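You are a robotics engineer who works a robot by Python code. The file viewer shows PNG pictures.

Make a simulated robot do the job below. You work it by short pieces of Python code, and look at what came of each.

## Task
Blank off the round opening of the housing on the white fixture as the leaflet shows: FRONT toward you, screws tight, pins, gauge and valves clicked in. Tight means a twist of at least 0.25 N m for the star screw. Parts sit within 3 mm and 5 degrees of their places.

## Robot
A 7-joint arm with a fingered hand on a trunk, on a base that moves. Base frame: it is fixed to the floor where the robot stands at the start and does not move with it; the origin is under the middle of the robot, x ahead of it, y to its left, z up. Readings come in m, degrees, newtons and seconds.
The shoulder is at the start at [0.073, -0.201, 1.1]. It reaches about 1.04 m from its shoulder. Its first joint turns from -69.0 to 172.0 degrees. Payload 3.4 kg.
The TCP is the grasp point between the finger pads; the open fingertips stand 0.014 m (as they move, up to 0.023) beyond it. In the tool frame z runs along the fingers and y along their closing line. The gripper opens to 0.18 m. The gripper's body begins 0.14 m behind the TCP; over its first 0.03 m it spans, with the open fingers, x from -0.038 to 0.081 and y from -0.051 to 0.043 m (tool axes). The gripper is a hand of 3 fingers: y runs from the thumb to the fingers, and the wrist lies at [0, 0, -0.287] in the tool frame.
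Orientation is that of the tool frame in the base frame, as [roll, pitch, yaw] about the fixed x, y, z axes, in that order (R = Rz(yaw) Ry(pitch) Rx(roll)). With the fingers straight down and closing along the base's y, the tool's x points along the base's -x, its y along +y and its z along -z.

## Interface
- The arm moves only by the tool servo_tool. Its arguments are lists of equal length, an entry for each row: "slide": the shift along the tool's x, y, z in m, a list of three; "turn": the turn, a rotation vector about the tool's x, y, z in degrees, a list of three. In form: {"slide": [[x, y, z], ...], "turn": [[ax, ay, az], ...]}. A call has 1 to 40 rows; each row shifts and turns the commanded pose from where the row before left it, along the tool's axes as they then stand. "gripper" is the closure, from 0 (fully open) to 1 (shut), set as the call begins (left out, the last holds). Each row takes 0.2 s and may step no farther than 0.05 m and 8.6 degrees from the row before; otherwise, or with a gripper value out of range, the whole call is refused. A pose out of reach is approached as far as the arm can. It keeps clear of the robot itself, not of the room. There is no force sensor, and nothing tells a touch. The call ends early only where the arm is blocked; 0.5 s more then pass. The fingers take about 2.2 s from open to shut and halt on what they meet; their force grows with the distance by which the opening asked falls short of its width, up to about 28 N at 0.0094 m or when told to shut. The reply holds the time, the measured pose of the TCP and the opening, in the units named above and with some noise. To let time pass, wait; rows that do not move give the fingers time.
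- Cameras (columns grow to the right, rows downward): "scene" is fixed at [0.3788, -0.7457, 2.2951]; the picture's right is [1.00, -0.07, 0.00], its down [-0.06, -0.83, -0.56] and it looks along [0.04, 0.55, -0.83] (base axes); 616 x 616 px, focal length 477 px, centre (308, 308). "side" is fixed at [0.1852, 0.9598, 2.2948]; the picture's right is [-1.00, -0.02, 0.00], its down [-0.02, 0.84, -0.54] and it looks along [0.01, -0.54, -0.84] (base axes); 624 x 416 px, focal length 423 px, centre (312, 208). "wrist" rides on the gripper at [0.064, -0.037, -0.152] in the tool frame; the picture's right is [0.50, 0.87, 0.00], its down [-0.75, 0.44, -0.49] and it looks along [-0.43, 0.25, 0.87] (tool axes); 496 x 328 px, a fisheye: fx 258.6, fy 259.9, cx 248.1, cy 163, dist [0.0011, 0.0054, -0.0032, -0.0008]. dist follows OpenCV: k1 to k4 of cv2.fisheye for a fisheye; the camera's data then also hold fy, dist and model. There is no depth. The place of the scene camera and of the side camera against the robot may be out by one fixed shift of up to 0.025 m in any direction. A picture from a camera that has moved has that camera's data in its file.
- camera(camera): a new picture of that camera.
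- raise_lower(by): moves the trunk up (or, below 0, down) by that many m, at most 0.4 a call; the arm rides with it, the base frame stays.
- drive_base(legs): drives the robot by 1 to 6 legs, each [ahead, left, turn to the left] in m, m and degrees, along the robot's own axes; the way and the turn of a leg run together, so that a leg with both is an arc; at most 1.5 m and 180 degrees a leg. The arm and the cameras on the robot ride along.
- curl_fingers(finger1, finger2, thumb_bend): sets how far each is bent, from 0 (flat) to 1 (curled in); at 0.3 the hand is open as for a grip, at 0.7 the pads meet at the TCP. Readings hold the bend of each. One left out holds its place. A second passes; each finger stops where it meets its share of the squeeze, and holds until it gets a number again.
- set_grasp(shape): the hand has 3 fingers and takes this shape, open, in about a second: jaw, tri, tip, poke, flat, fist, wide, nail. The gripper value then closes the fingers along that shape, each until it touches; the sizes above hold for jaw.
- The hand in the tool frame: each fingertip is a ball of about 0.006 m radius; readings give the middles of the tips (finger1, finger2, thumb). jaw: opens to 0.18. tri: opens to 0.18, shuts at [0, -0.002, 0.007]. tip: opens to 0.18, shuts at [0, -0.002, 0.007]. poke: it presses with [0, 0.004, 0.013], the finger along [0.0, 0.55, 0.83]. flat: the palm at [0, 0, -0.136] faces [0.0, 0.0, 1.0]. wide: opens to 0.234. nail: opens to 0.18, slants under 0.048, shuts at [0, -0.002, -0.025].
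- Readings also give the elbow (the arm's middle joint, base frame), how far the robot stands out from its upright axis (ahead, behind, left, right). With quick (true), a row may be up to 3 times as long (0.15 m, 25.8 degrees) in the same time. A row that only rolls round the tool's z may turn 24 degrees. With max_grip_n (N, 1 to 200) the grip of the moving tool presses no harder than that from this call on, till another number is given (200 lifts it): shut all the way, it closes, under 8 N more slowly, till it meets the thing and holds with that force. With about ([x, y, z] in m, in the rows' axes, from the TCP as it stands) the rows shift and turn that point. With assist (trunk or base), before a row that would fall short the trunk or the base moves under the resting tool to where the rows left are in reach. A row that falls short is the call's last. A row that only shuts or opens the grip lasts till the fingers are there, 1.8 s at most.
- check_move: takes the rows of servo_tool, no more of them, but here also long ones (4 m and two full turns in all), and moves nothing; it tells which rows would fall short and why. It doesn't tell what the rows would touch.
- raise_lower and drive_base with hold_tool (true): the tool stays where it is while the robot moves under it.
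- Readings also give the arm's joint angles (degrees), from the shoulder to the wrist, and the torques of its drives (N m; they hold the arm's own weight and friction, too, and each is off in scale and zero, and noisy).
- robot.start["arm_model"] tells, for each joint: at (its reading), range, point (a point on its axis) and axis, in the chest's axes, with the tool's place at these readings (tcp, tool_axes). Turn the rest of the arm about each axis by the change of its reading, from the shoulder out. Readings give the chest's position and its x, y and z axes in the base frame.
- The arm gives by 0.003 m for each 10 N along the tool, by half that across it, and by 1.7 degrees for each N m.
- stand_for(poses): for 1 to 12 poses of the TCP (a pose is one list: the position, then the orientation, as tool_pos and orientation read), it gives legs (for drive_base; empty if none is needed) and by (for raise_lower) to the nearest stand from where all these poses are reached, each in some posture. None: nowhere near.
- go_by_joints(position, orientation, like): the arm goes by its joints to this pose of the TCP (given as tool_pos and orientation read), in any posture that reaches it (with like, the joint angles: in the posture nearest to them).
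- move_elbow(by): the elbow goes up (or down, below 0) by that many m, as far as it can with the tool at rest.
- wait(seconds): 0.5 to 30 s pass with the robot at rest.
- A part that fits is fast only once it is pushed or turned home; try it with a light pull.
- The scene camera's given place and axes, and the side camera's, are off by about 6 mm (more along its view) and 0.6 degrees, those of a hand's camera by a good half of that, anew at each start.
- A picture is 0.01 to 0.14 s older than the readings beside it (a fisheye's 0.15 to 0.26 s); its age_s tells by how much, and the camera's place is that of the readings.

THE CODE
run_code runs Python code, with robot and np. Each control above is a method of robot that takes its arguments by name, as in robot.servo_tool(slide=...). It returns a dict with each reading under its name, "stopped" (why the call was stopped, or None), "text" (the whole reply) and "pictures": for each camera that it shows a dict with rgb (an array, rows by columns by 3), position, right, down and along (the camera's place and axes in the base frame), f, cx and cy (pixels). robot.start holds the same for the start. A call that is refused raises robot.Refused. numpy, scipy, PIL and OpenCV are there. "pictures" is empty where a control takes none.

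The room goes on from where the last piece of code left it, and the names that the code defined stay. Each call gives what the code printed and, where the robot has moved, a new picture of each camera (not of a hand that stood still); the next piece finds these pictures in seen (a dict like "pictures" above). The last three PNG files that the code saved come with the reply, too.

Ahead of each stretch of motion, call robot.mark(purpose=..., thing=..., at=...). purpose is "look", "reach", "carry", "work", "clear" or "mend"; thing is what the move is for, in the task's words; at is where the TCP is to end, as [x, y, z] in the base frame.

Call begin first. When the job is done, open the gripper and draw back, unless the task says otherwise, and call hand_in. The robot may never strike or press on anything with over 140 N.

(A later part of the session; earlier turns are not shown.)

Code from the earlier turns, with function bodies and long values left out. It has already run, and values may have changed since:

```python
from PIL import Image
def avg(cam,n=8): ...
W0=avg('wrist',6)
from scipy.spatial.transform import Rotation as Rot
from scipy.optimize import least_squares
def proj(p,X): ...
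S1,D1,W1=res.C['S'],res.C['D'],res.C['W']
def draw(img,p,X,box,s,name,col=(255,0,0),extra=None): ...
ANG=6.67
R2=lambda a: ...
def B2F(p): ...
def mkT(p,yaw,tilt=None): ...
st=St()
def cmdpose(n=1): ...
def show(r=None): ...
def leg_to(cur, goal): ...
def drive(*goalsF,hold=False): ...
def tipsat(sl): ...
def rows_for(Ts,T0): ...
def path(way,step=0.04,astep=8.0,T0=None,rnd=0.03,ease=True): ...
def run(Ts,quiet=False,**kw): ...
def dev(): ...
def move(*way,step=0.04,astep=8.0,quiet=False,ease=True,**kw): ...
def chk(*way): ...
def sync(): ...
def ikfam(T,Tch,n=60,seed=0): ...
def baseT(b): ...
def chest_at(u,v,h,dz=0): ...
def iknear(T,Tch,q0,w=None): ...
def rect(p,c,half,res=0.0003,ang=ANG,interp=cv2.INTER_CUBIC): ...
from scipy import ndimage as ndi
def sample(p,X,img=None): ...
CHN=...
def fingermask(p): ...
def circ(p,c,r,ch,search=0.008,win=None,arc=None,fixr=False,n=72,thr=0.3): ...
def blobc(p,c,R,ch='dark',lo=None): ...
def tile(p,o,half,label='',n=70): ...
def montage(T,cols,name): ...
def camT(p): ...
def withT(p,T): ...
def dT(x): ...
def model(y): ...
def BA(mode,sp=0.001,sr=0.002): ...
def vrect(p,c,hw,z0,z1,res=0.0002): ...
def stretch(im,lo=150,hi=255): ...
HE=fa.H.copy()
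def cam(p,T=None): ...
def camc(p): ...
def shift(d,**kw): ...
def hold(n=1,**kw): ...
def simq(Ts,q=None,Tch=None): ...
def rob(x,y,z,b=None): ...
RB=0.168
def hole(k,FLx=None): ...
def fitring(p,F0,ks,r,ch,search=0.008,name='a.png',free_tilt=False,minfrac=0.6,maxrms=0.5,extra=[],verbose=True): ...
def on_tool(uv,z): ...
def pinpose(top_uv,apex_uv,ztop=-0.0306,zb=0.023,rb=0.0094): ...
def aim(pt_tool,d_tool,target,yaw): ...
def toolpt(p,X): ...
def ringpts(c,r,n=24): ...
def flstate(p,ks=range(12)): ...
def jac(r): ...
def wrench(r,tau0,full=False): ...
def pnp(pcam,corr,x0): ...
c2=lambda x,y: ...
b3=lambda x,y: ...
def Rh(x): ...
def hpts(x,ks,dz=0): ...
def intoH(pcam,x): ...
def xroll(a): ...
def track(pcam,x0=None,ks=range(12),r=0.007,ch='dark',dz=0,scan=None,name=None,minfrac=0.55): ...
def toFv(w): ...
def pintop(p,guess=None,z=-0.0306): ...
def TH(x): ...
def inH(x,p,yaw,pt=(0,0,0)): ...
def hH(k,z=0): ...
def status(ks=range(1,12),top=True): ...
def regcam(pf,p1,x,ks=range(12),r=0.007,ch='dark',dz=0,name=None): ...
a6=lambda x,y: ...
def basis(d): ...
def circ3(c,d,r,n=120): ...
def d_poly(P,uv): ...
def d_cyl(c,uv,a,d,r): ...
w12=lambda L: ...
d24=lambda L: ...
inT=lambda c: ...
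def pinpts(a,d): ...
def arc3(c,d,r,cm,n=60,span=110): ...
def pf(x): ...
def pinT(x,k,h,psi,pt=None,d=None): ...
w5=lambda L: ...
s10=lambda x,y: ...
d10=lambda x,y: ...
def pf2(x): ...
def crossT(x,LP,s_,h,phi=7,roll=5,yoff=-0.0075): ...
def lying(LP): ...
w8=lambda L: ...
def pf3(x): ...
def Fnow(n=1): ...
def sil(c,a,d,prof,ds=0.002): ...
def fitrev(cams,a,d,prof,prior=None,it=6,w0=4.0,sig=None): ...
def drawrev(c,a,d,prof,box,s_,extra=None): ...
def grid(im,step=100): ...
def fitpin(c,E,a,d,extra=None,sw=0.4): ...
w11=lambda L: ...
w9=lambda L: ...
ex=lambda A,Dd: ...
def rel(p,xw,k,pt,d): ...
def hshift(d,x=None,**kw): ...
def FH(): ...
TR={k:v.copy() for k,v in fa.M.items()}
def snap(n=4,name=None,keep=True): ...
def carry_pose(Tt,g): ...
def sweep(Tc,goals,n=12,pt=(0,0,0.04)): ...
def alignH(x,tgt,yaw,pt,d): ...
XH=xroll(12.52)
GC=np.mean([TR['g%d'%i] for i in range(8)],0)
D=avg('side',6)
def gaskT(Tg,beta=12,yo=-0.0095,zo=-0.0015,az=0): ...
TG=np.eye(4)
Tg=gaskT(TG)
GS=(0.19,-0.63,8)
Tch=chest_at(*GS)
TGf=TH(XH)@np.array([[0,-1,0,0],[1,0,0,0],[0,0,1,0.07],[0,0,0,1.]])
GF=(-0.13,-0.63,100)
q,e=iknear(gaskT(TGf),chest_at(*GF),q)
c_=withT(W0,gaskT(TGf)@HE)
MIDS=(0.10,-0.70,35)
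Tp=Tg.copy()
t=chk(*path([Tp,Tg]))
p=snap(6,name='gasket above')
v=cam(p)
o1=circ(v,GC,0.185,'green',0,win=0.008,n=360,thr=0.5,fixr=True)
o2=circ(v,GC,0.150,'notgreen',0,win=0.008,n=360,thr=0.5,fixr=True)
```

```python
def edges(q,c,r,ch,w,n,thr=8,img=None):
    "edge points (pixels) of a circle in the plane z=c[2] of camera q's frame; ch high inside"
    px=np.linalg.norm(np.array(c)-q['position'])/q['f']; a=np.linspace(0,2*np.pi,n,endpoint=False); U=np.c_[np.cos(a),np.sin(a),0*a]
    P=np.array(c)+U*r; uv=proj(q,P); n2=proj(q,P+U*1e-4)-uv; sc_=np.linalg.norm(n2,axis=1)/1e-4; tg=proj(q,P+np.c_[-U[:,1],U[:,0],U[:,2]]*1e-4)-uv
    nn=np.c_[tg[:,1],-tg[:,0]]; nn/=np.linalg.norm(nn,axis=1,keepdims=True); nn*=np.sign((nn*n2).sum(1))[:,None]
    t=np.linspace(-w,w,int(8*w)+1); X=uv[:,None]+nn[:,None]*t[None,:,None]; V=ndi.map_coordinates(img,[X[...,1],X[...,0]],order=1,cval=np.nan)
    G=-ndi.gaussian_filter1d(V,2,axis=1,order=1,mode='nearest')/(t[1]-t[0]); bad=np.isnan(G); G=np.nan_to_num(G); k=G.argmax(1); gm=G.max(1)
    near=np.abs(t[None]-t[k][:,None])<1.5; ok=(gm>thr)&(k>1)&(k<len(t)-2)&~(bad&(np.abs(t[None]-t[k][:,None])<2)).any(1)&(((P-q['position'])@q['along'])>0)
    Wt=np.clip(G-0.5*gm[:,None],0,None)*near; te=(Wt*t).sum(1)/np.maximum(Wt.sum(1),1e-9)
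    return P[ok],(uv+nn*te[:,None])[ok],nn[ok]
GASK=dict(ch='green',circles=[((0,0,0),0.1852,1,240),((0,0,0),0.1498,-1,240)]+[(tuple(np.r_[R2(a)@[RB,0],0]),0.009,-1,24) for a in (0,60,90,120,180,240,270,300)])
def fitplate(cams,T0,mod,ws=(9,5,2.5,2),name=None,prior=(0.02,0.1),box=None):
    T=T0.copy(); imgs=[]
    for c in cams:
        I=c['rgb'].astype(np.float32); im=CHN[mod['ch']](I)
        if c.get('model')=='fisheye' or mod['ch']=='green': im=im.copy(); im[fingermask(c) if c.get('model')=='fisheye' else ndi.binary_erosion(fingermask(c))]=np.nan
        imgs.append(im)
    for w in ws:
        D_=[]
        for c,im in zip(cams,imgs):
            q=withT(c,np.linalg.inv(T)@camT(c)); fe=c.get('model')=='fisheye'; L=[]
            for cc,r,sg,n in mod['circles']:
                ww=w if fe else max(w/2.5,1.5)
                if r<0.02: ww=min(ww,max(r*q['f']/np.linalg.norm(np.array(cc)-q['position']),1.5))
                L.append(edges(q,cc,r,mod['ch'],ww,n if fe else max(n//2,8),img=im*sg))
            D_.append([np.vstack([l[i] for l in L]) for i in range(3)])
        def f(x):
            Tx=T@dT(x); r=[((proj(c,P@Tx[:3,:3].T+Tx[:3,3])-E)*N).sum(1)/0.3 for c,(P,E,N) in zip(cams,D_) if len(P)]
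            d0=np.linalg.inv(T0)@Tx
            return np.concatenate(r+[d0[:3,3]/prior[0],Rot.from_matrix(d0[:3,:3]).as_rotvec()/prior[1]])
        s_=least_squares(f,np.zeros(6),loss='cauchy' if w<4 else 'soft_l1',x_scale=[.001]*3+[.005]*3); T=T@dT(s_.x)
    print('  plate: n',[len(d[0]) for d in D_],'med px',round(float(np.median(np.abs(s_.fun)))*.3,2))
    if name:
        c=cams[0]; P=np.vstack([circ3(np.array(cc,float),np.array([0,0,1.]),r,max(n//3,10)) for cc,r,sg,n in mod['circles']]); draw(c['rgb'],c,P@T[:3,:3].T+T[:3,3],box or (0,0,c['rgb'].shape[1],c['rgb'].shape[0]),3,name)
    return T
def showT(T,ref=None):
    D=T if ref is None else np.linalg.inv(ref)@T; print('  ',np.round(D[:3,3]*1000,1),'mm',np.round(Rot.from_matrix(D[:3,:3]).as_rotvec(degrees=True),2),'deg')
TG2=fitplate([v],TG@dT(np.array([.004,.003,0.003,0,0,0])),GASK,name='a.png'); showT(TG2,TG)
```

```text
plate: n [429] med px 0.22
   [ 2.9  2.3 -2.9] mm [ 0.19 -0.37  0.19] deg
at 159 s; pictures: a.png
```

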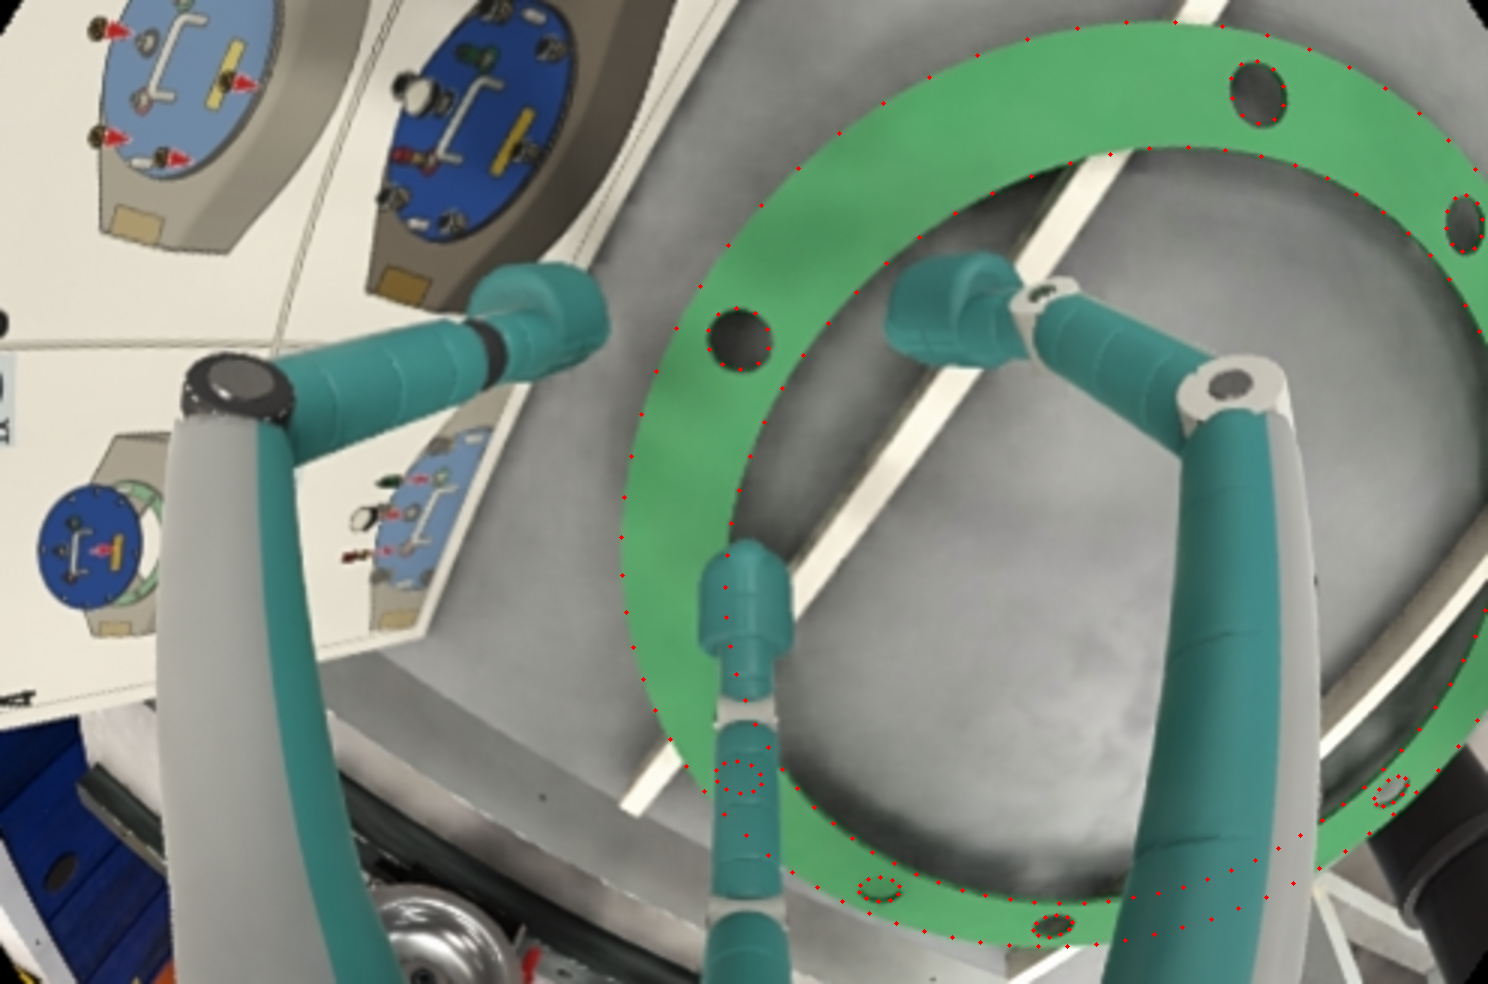

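```python
TGm=TG2@dT(np.array([0,0,-0.001,0,0,0])); Tg=gaskT(TGm); tau0=st.r['joint torques']
Tp=Tg.copy(); Tp[2,3]+=0.004
move(Tp,step=0.018); print(np.round(toFv(Fnow()),1))
p=snap(4); TG3=fitplate([cam(p)],TG2,GASK); showT(TG3,TG2)
Tg=gaskT(TG3@dT(np.array([0,0,-0.001,0,0,0]))); Tg[:3,:3]=st.T[:3,:3]; tau0=st.r['joint torques']
move(Tg,step=0.004); print(np.round(toFv(Fnow()),1))
p=snap(4); TG3=fitplate([cam(p)],TG3,GASK,name='a.png',box=(130,40,370,260)); A_=np.linalg.inv(TG3)@p['T']; print(np.array(st.r['fingertips'])@A_[:3,:3].T+A_[:3,3])
```

```text
t 160.7 pos [0.9476, 0.1676, 0.9203] ori [-167.8, 0.1, -83.4] w 0.0692 q [75.6, 25.4, -90.8, 50.3, -103.5, 66.2, 37.2] base [0.2015, 0.1344, 15.7] stop None
  meas-cmd mm [-0.53  1.98  0.44 -0.11  0.16 -0.26]
[ 0.  -0.1  0. ]
  plate: n [245] med px 0.23
   [-3.2 -1.7  2.8] mm [ 0.04  0.38 -0.37] deg
t 161.6 pos [0.9435, 0.1635, 0.9177] ori [-167.8, 0.2, -83.4] w 0.0691 q [75.4, 26.2, -90.8, 51.3, -103.6, 66.0, 37.5] base [0.2016, 0.1345, 15.7] stop None
  meas-cmd mm [-1.75  0.99  0.14 -0.01  0.17 -0.26]
[1.  0.7 3. ]
  plate: n [252] med px 0.21
[[ 0.1405 -0.0363 -0.0153]
 [ 0.1398  0.035  -0.0152]
 [ 0.199  -0.0011 -0.002 ]]
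at 162 s; pictures: scene, wrist, side, a.png
```

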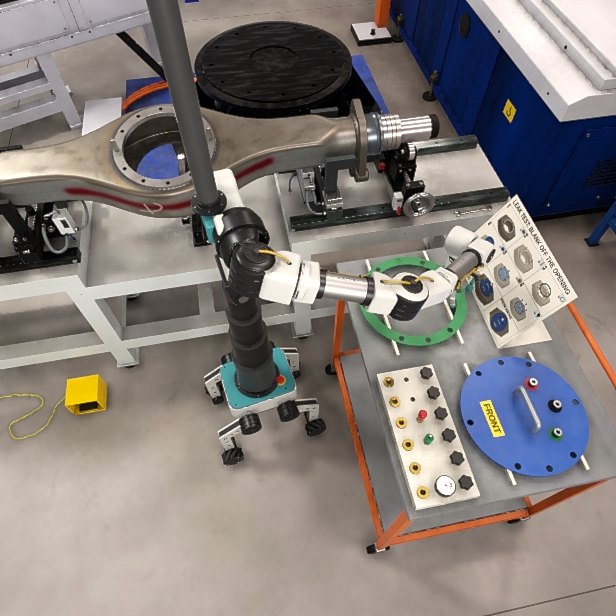

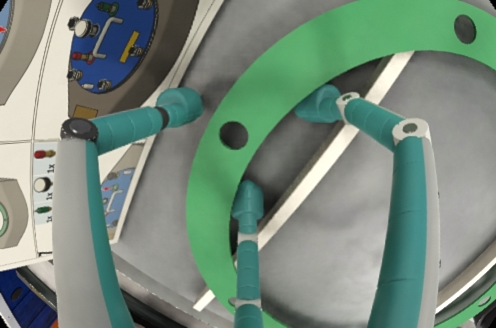

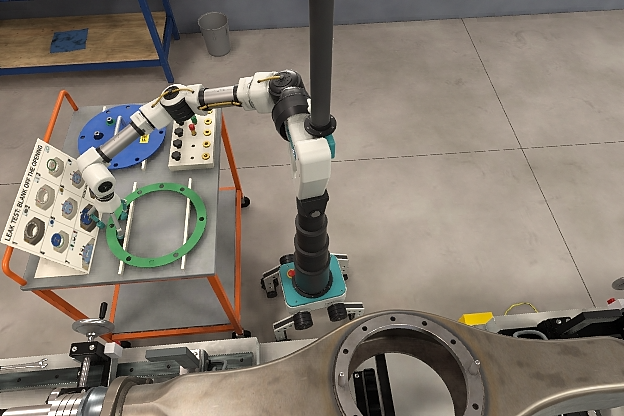

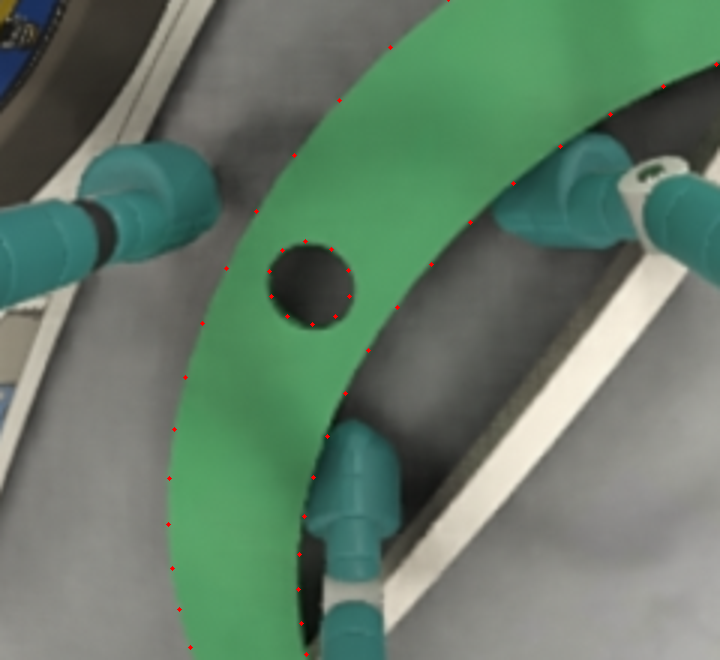

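```python
shift([0,0,0.0012],gripper=0.68,quiet=True)
hold(3,gripper=1.0,max_grip_n=20); print(st.r['fingertips'],np.round(toFv(Fnow()),1))
p=snap(3); TG4=fitplate([cam(p)],TG3,GASK); showT(TG4,TG3); GT=np.linalg.inv(p['T'])@TG4
robot.mark(purpose='carry',thing='gasket',at=list(gaskT(TH(XH)@np.array([[0,-1,0,0],[1,0,0,0],[0,0,1,0.003],[0,0,0,1.]]))[:3,3]))
shift([0,0,0.012],step=0.004); print(st.r['fingertips'],np.round(toFv(Fnow()),1),st.r['joint torques'])
p=snap(3); TG5=fitplate([cam(p)],TG4@dT(np.array([0,0,0.008,0,-0.02,0])),GASK,name='a.png',prior=(0.02,0.2)); showT(TG5,TG3); showT(np.linalg.inv(p['T'])@TG5,GT)
```

```text
t 164.3 pos [0.9439, 0.1618, 0.9198] ori [-167.8, 0.1, -83.4] w 0.0306 q [75.4, 26.4, -90.9, 51.8, -103.8, 66.0, 37.8] base [0.2015, 0.1345, 15.7] stop None
  meas-cmd mm [-1.35 -0.71  1.04 -0.11  0.16 -0.26]
[[0.0138, 0.0099, 0.008], [-0.0131, 0.0083, 0.0082], [-0.0005, -0.0308, 0.0078]] [ 0.1  0.3 -1.7]
  plate: n [244] med px 0.22
   [-0.4  0.8  1.2] mm [ 0.02 -0.09  0.19] deg
t 165.9 pos [0.9446, 0.1638, 0.9308] ori [-167.8, 0.1, -83.3] w 0.0207 q [76.3, 26.5, -90.7, 52.2, -103.4, 67.2, 37.8] base [0.2015, 0.1344, 15.7] stop None
  meas-cmd mm [-0.65  1.29  0.04 -0.11  0.16 -0.16]
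[[0.0048, -0.0028, 0.005], [-0.0029, -0.0026, 0.0047], [-0.0002, -0.0203, 0.0041]] [ 0.  -0.2 -1.5] [32.09, -0.08, 9.3, 1.02, 0.54, -0.43, 0.05]
  plate: n [211] med px 0.26
   [-2.1 -1.4 14. ] mm [ 0.1  -6.57  0.59] deg
   [-1.7 -1.9  0.8] mm [ 0.06 -6.48  0.3 ] deg
at 166 s; pictures: scene, wrist, side, a.png
```

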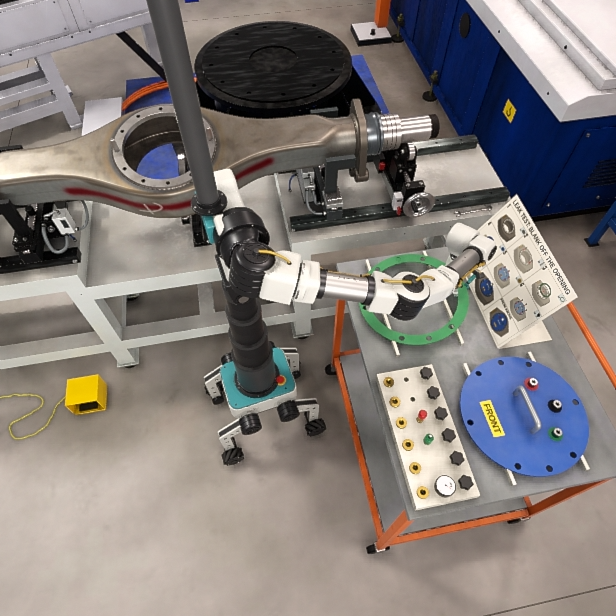

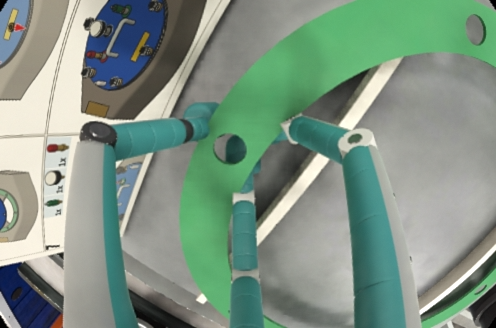

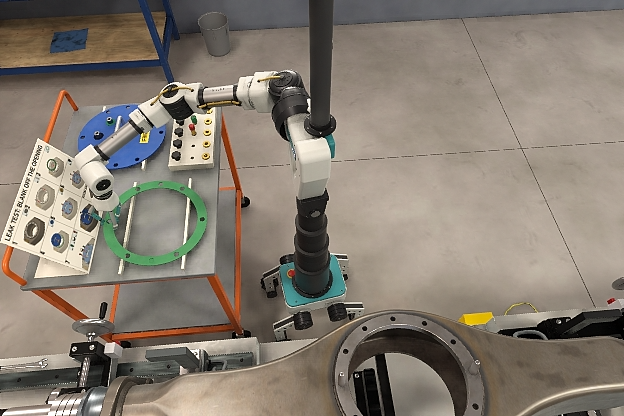

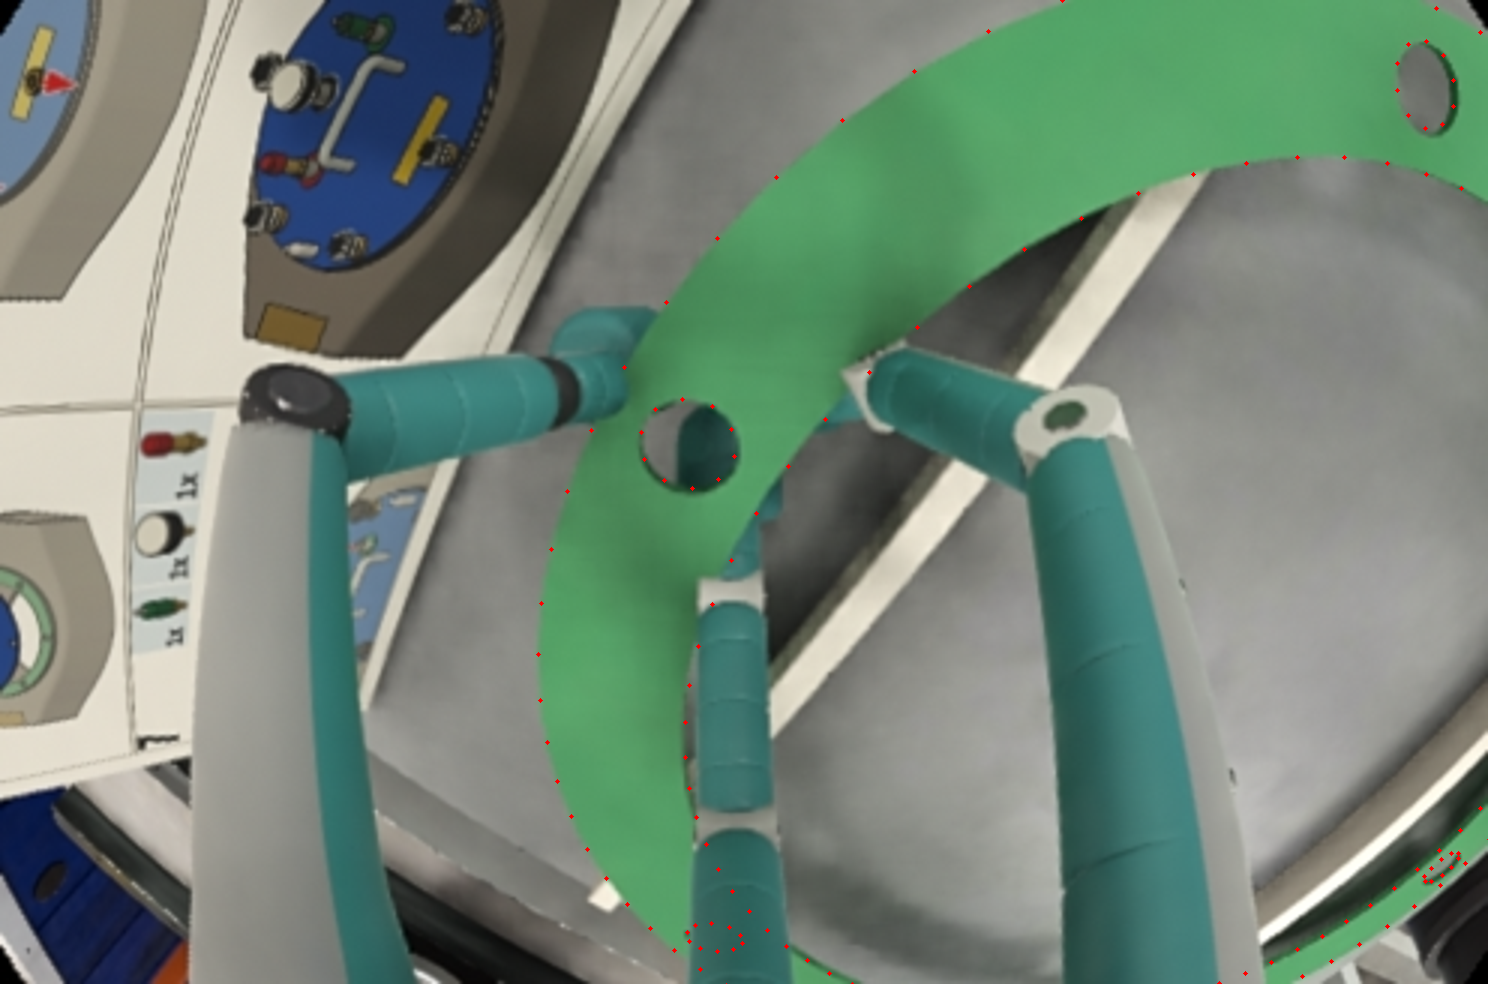

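```python
robot.mark(purpose='mend',thing='gasket',at=list(st.T[:3,3]-[0,0,0.011]))
shift([0,0,-0.011],step=0.005,quiet=True)
hold(2,gripper=0.80,quiet=True); print(st.r['fingertips'])
hold(2,gripper=0.70,quiet=True); print(st.r['fingertips'])
hold(2,gripper=0.61); print(st.r['fingertips'],st.r['bend'])
p=snap(4); TG5=fitplate([cam(p)],TG3,GASK,name='a.png',ws=(14,9,5,2.5,2)); showT(TG5,TG3); A_=np.linalg.inv(TG5)@p['T']; print(np.array(st.r['fingertips'])@A_[:3,:3].T+A_[:3,3])
```

```text
[[0.0149, 0.011, 0.006], [-0.0155, 0.011, 0.0057], [-0.0002, -0.0223, 0.0068]]
[[0.0288, 0.0167, 0.0069], [-0.0287, 0.017, 0.0067], [0.0008, -0.0332, 0.0066]]
t 170.9 pos [0.9462, 0.1646, 0.921] ori [-167.7, 0.1, -83.3] w 0.0699 q [75.5, 26.0, -90.8, 51.2, -103.7, 66.1, 37.5] base [0.2015, 0.1344, 15.7] stop None
  meas-cmd mm [ 0.95  2.09  1.24 -0.09  0.06 -0.16]
[[0.0365, 0.0206, 0.0075], [-0.0359, 0.021, 0.0069], [0.0011, -0.0416, 0.0069]] [0.55, 0.54, 0.55]
  plate: n [247] med px 0.23
   [-2.4 -1.3  0.9] mm [-0.04 -0.15  0.61] deg
[[ 0.1413 -0.0378 -0.0148]
 [ 0.1413  0.0346 -0.0144]
 [ 0.2022 -0.0027 -0.001 ]]
at 171 s; pictures: scene, wrist, side, a.png
```

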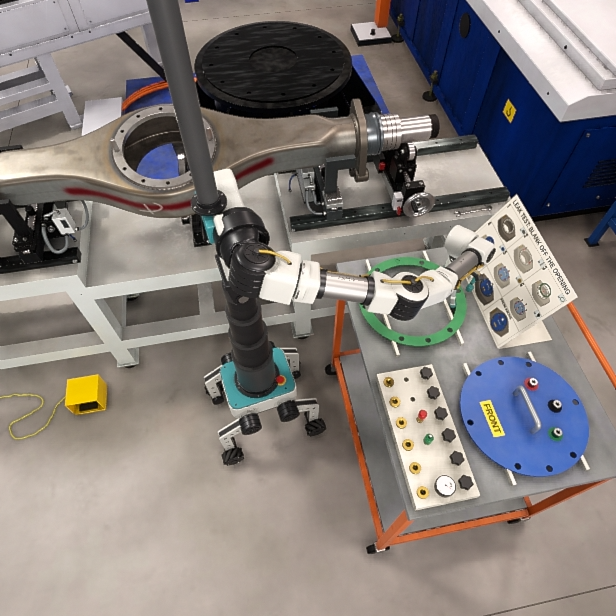

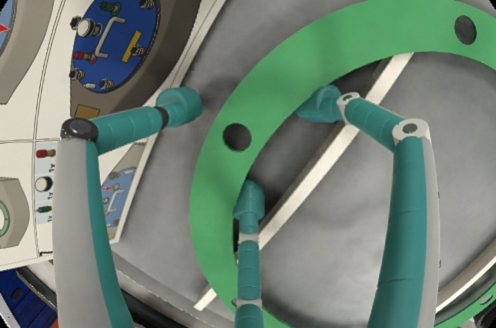

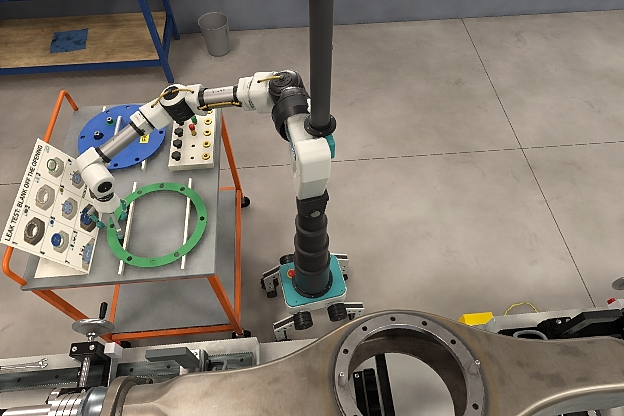

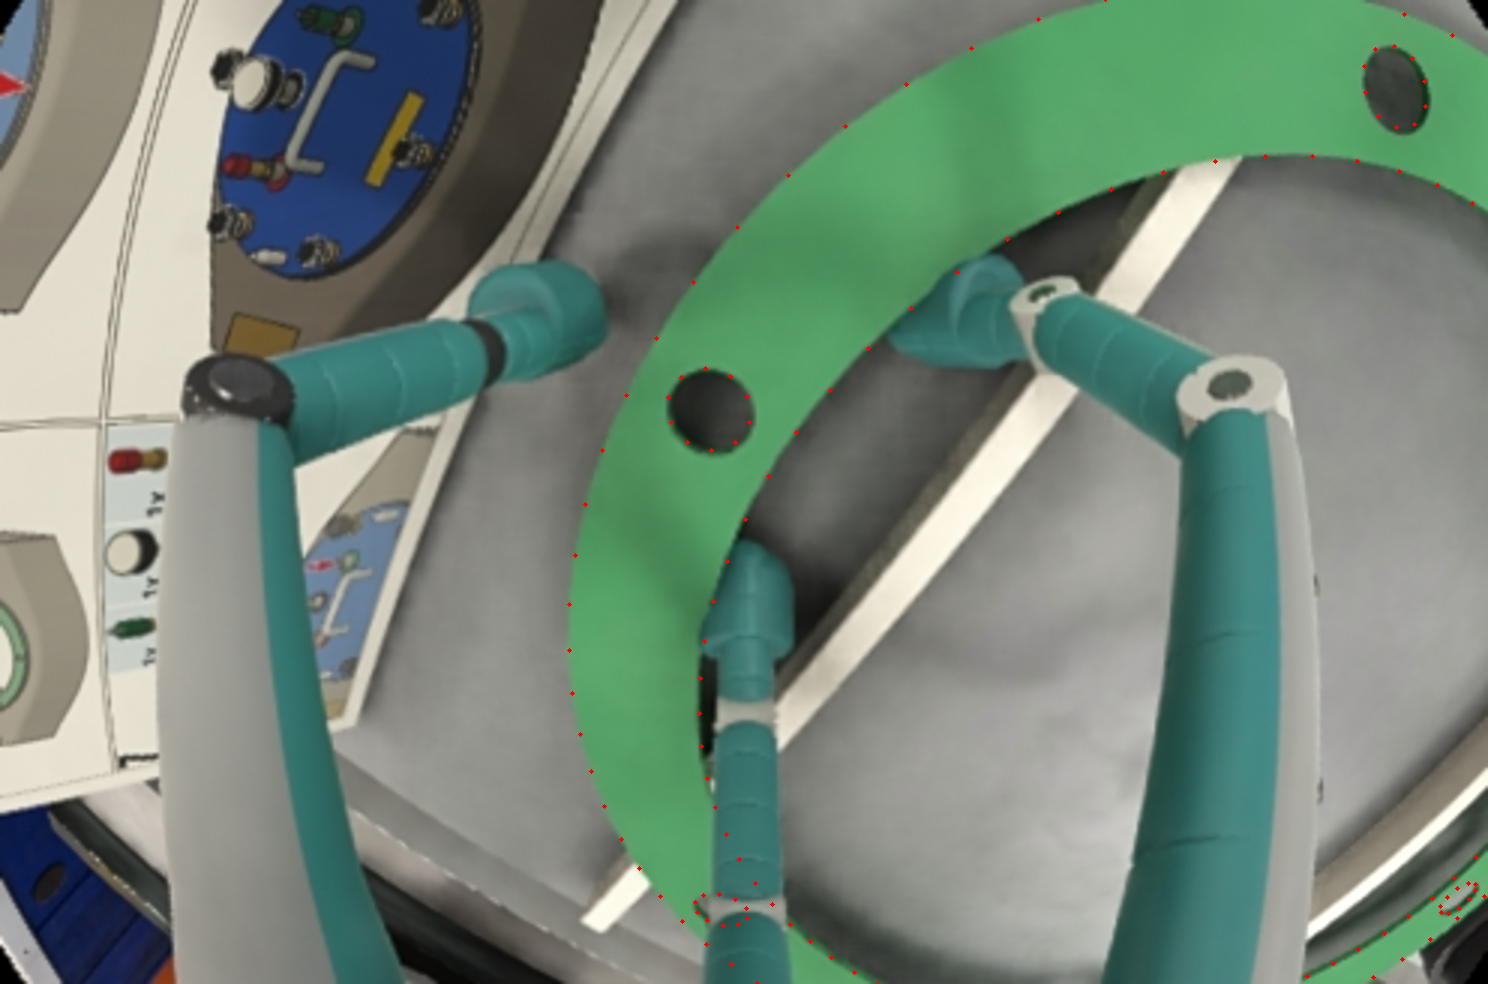

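```python
tt=[]
for i in range(2): st.r=robot.wait(seconds=0.5); tt.append(st.r['joint torques'])
tau0=np.mean(tt+[st.log[-1]['joint torques']],0)
st.r=robot.curl_fingers(thumb_bend=0.67); print(st.r['fingertips'],st.r['bend'],st.r['stopped'])
p=snap(3); TG6=fitplate([cam(p)],TG5,GASK); showT(TG6,TG5); GT=np.linalg.inv(p['T'])@TG6; A_=np.linalg.inv(GT); print(np.array(st.r['fingertips'])@A_[:3,:3].T+A_[:3,3])
shift([0,0,0.008],step=0.003); print(st.r['fingertips'],st.r['bend'],np.round(toFv(Fnow()),1),np.round(st.r['joint torques']-tau0,2))
p=snap(3); TG7=fitplate([cam(p)],TG6@dT(np.array([0,0,0.005,0,-0.015,0])),GASK,name='a.png',prior=(0.02,0.2)); showT(TG7,TG5); G2=np.linalg.inv(p['T'])@TG7; showT(G2,GT); A_=np.linalg.inv(G2); print(np.array(st.r['fingertips'])@A_[:3,:3].T+A_[:3,3])
```

```text
[[0.0353, 0.0262, 0.007], [-0.0349, 0.0262, 0.0072], [0.0001, -0.0159, 0.008]] [0.54, 0.54, 0.66] None
  plate: n [237] med px 0.26
   [-8.4  0.2 -0.2] mm [ 0.03 -0.02 -0.08] deg
[[ 0.1442 -0.0365 -0.0154]
 [ 0.1447  0.0337 -0.0157]
 [ 0.1858 -0.0015 -0.0075]]
t 174.8 pos [0.946, 0.1626, 0.9282] ori [-167.7, 0.0, -83.4] w 0.0399 q [76.1, 26.6, -90.7, 52.2, -103.6, 66.8, 37.8] base [0.2015, 0.1344, 15.7] stop None
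  meas-cmd mm [ 0.75  0.09  0.44 -0.19  0.05 -0.26]
[[0.0358, 0.0274, 0.0069], [-0.0349, 0.0266, 0.0065], [0.0004, -0.0156, 0.0076]] [0.53, 0.53, 0.66] [ 0.6  0.3 -1.2] [ 0.71  0.54 -0.05  0.46  0.05  0.12  0.01]
  plate: n [249] med px 0.25
   [-10.9   1.5   3.8] mm [-0.1  -1.66 -0.44] deg
   [-2.5  0.9 -4. ] mm [-0.03 -1.64 -0.26] deg
[[ 0.1454 -0.0373 -0.0157]
 [ 0.1461  0.0334 -0.0153]
 [ 0.1878 -0.0019 -0.0085]]
at 175 s; pictures: scene, wrist, side, a.png
```

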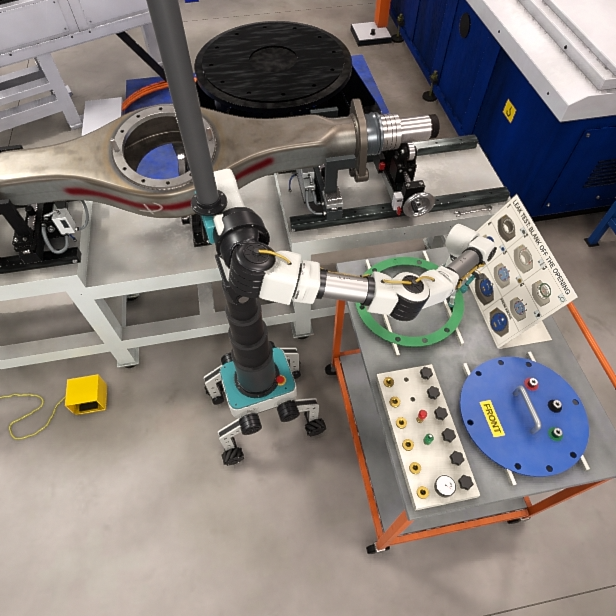

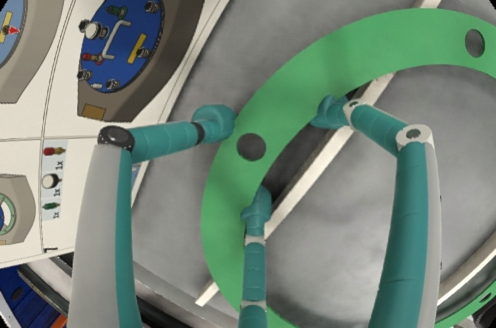

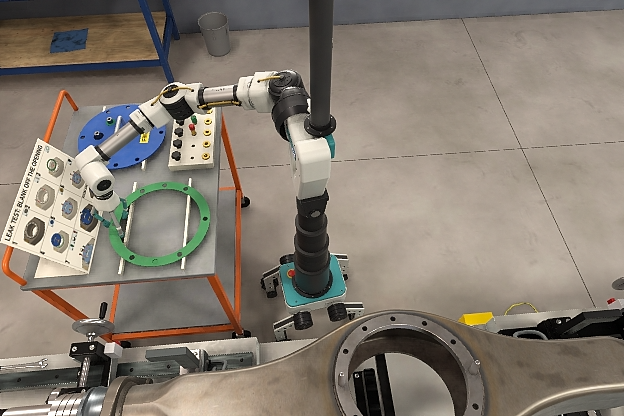

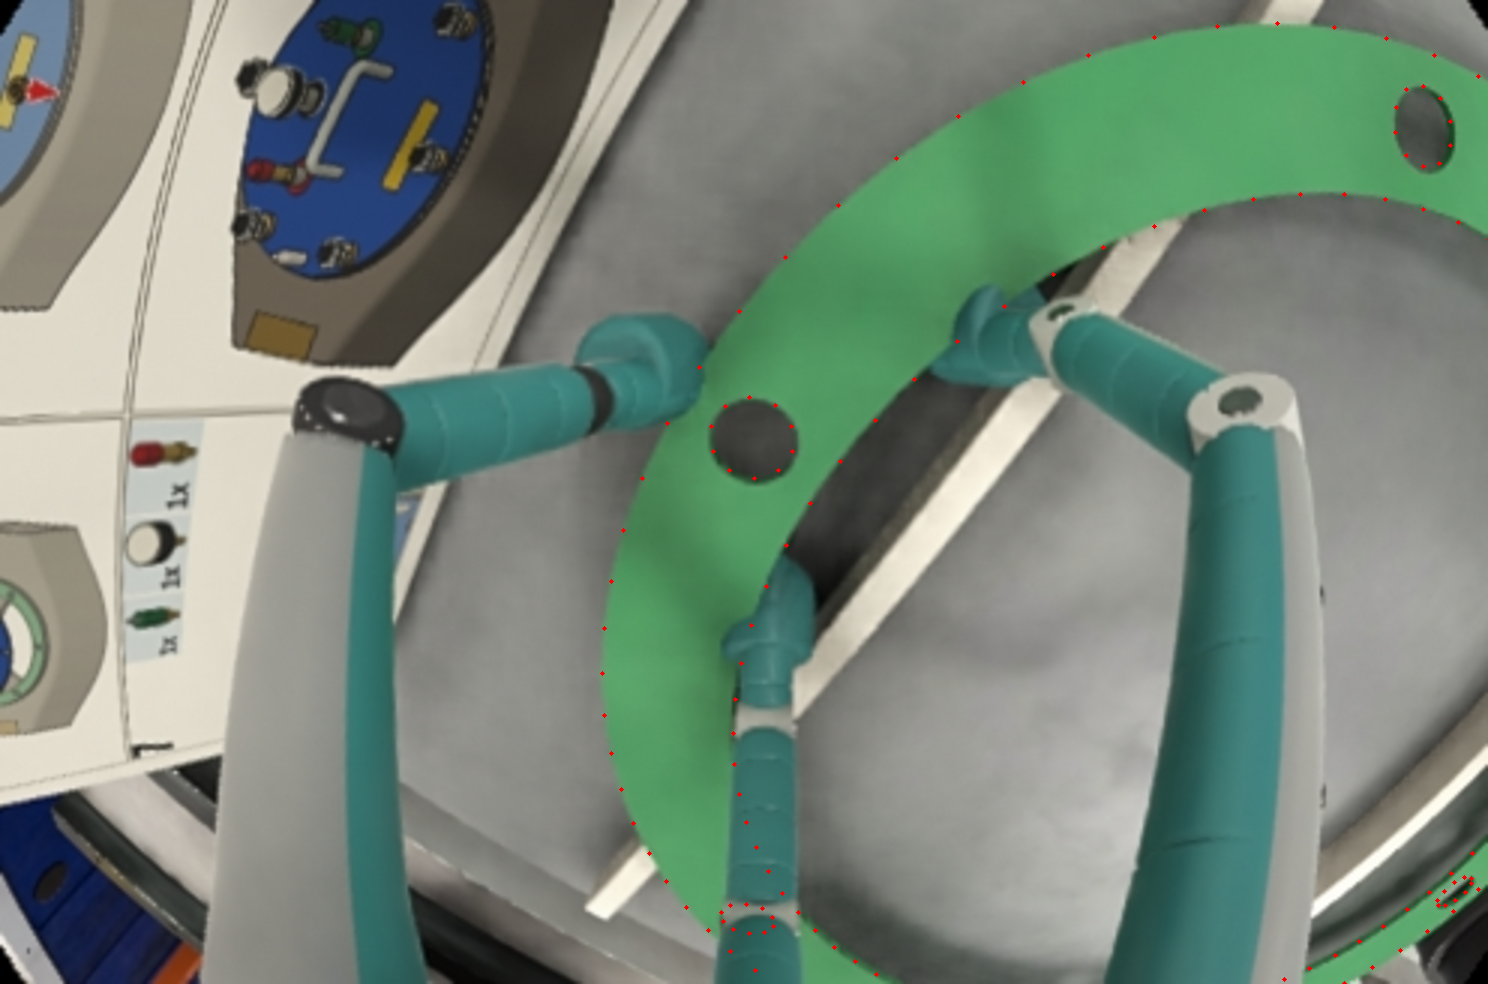

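```python
import inspect
p=snap(4,'g8'); Image.fromarray(p['rgb']).resize((992,656),Image.BICUBIC).save('a.png')
ps=avg('scene',4); pd=avg('side',4)
Image.fromarray(ps['rgb']).resize((1232,1232),Image.BICUBIC).save('b.png'); Image.fromarray(pd['rgb']).resize((1248,832),Image.BICUBIC).save('c.png')
print(st.r['text'])
showT(TG7,TG5); print(GT); print(G2); print(tau0)
```

```text
time_s: 174.8
tool_pos: [0.946, 0.1626, 0.9282]
orientation: [-167.7, 0.0, -83.4]
grip_width: 0.0399
shape: fingers
bend: [0.53, 0.53, 0.66]
fingertips: [[0.0358, 0.0274, 0.0069], [-0.0349, 0.0266, 0.0065], [0.0004, -0.0156, 0.0076]]
joint angles: [76.1, 26.6, -90.7, 52.2, -103.6, 66.8, 37.8]
joint torques: [31.94, 1.61, 8.71, 1.23, 0.53, -0.11, 0.04]
elbow: [0.6444, -0.0949, 1.3069]
joints allow a turn about the tool's z of: [130.0, -210.0]
trunk travel left (down, up): [-0.498, 0.045]
robot x, y, heading: [0.2015, 0.1344, 15.7]
stands out: [0.78, 0.29, 0.269, 0.419]
chest position: [0.2068, 0.1318, 1.3912]
chest axes: [[0.9627, 0.2704, -0.005], [-0.2703, 0.9628, 0.0037], [0.0059, -0.0022, 1.0]]
   [-10.9   1.5   3.8] mm [-0.1  -1.66 -0.44] deg
[[-0.0053 -1.      0.0021 -0.0004]
 [-0.9773  0.0047 -0.2118  0.1641]
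 [ 0.2118 -0.0032 -0.9773 -0.0387]
 [ 0.      0.      0.      1.    ]]
[[-0.0007 -1.      0.0017 -0.0013]
 [-0.983   0.0003 -0.1838  0.1674]
 [ 0.1838 -0.0018 -0.983  -0.0353]
 [ 0.      0.      0.      1.    ]]
[31.2267  1.07    8.76    0.7733  0.4833 -0.2333  0.0267]
at 175 s; pictures: a.png, b.png, c.png
```

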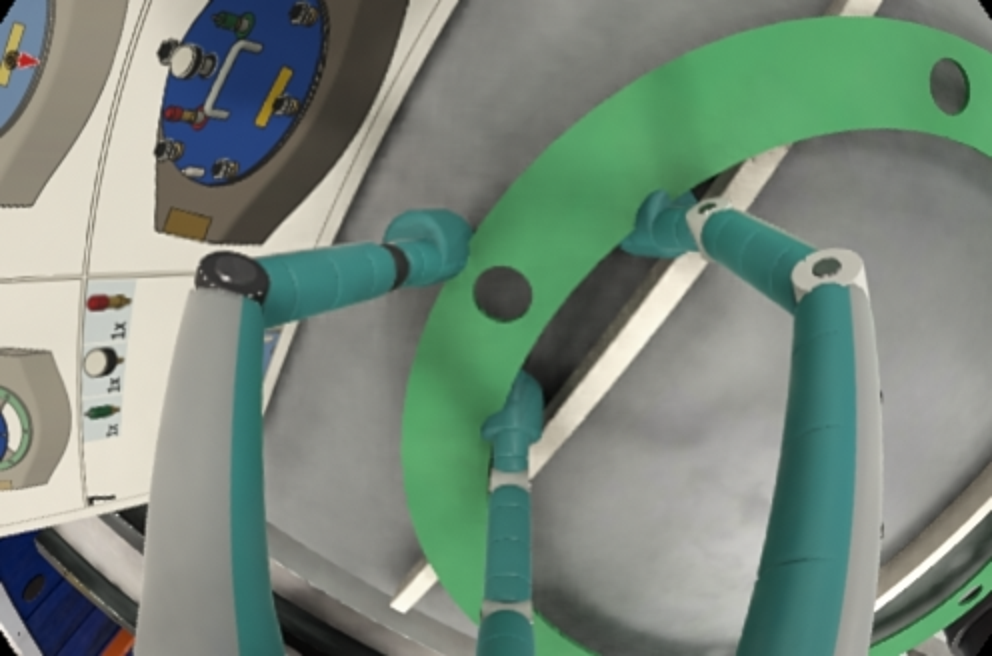

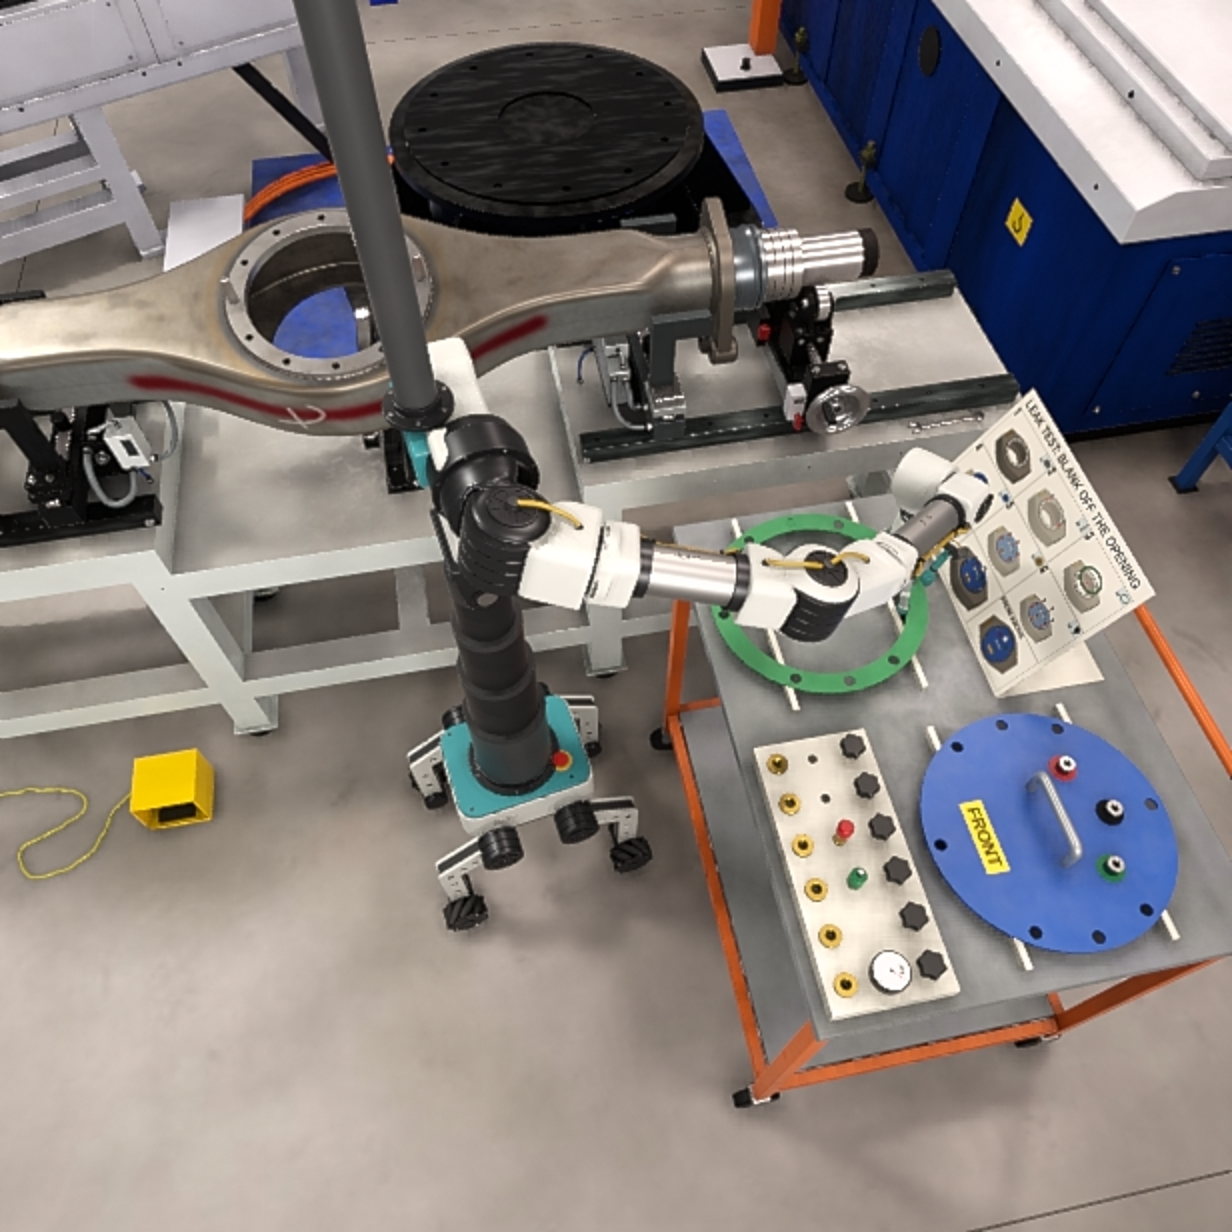

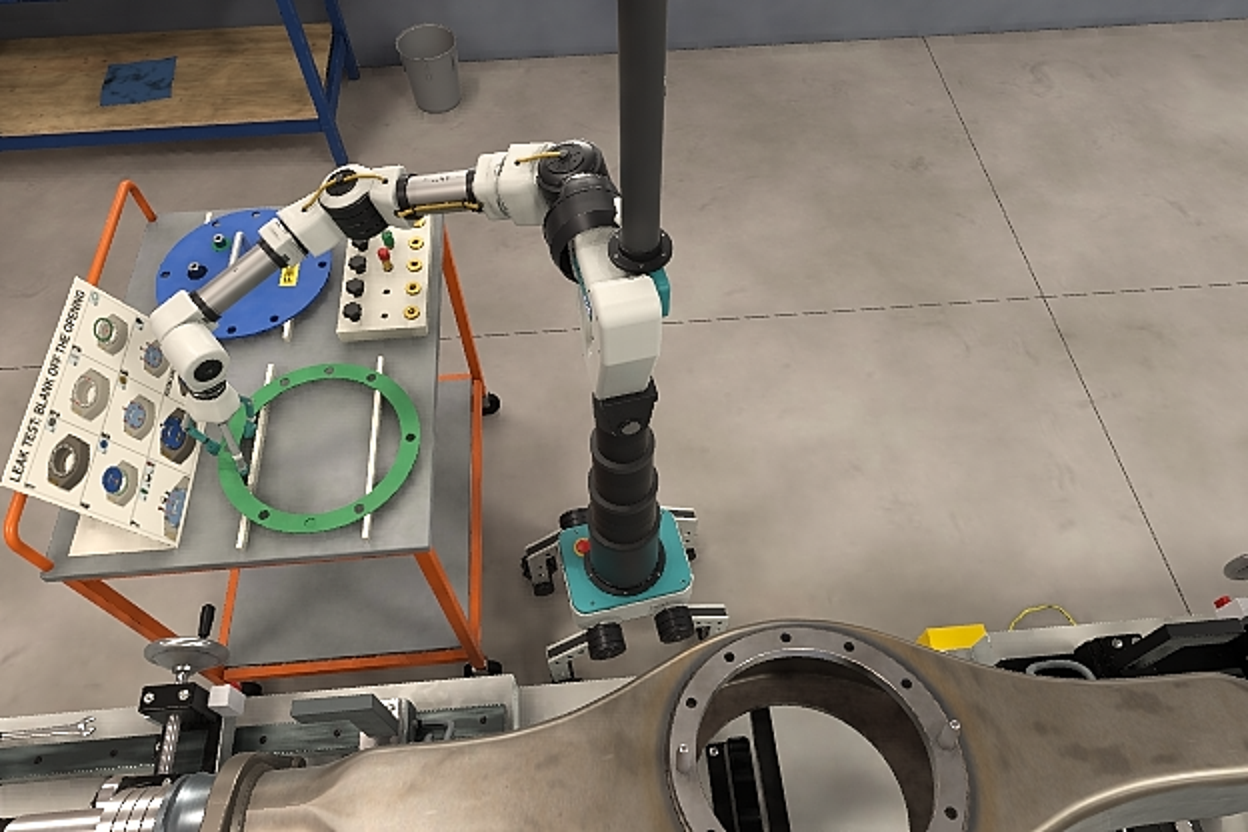

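```python
robot.mark(purpose='carry',thing='gasket',at=list(map(float,st.T[:3,3]+[0,0,0.014])))
shift([0,0,0.014],step=0.007)
p=snap(4,'g9'); ps=avg('scene',4); pd=avg('side',4)
cams=[cam(p),withT(ps,camT(S1)),withT(pd,camT(D1))]
TG8=fitplate(cams,p['T']@G2,GASK,name='a.png')
showT(TG8,TG5); G3=np.linalg.inv(p['T'])@TG8; showT(G3,G2)
print(st.r['bend'],st.r['fingertips']); print([np.round((np.linalg.inv(G3)@np.r_[t,1])[:3],4) for t in st.r['fingertips']])
print(wrench(st.r,tau0,True))
```

```text
t 175.7 pos [0.9465, 0.1618, 0.942] ori [-167.8, 0.1, -83.3] w 0.0392 q [77.1, 27.3, -90.5, 53.5, -103.4, 68.0, 38.2] base [0.2015, 0.1344, 15.7] stop None
  meas-cmd mm [ 1.25 -0.71  0.24 -0.11  0.16 -0.16]
  plate: n [177, 243, 294] med px 0.2
   [-14.8  -1.8   7.1] mm [ 0.17 -4.21  0.03] deg
   [ -4.1  -3.  -10.9] mm [ 0.18 -2.65  0.37] deg
[0.53, 0.53, 0.66] [[0.0358, 0.0274, 0.0069], [-0.0349, 0.0266, 0.0065], [0.0001, -0.0141, 0.0066]]
[array([ 0.1489, -0.0352, -0.0116]), array([ 0.1501,  0.0355, -0.0114]), array([ 0.1902,  0.0002, -0.0057])]
(array([ 0.938 ,  1.3839, -1.6794, -0.3379,  0.0251, -0.0903]), array([-0.1363,  0.0074,  0.1759,  0.0041, -0.0037,  0.002 , -0.0001]))
at 176 s; pictures: scene, wrist, side, a.png
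```

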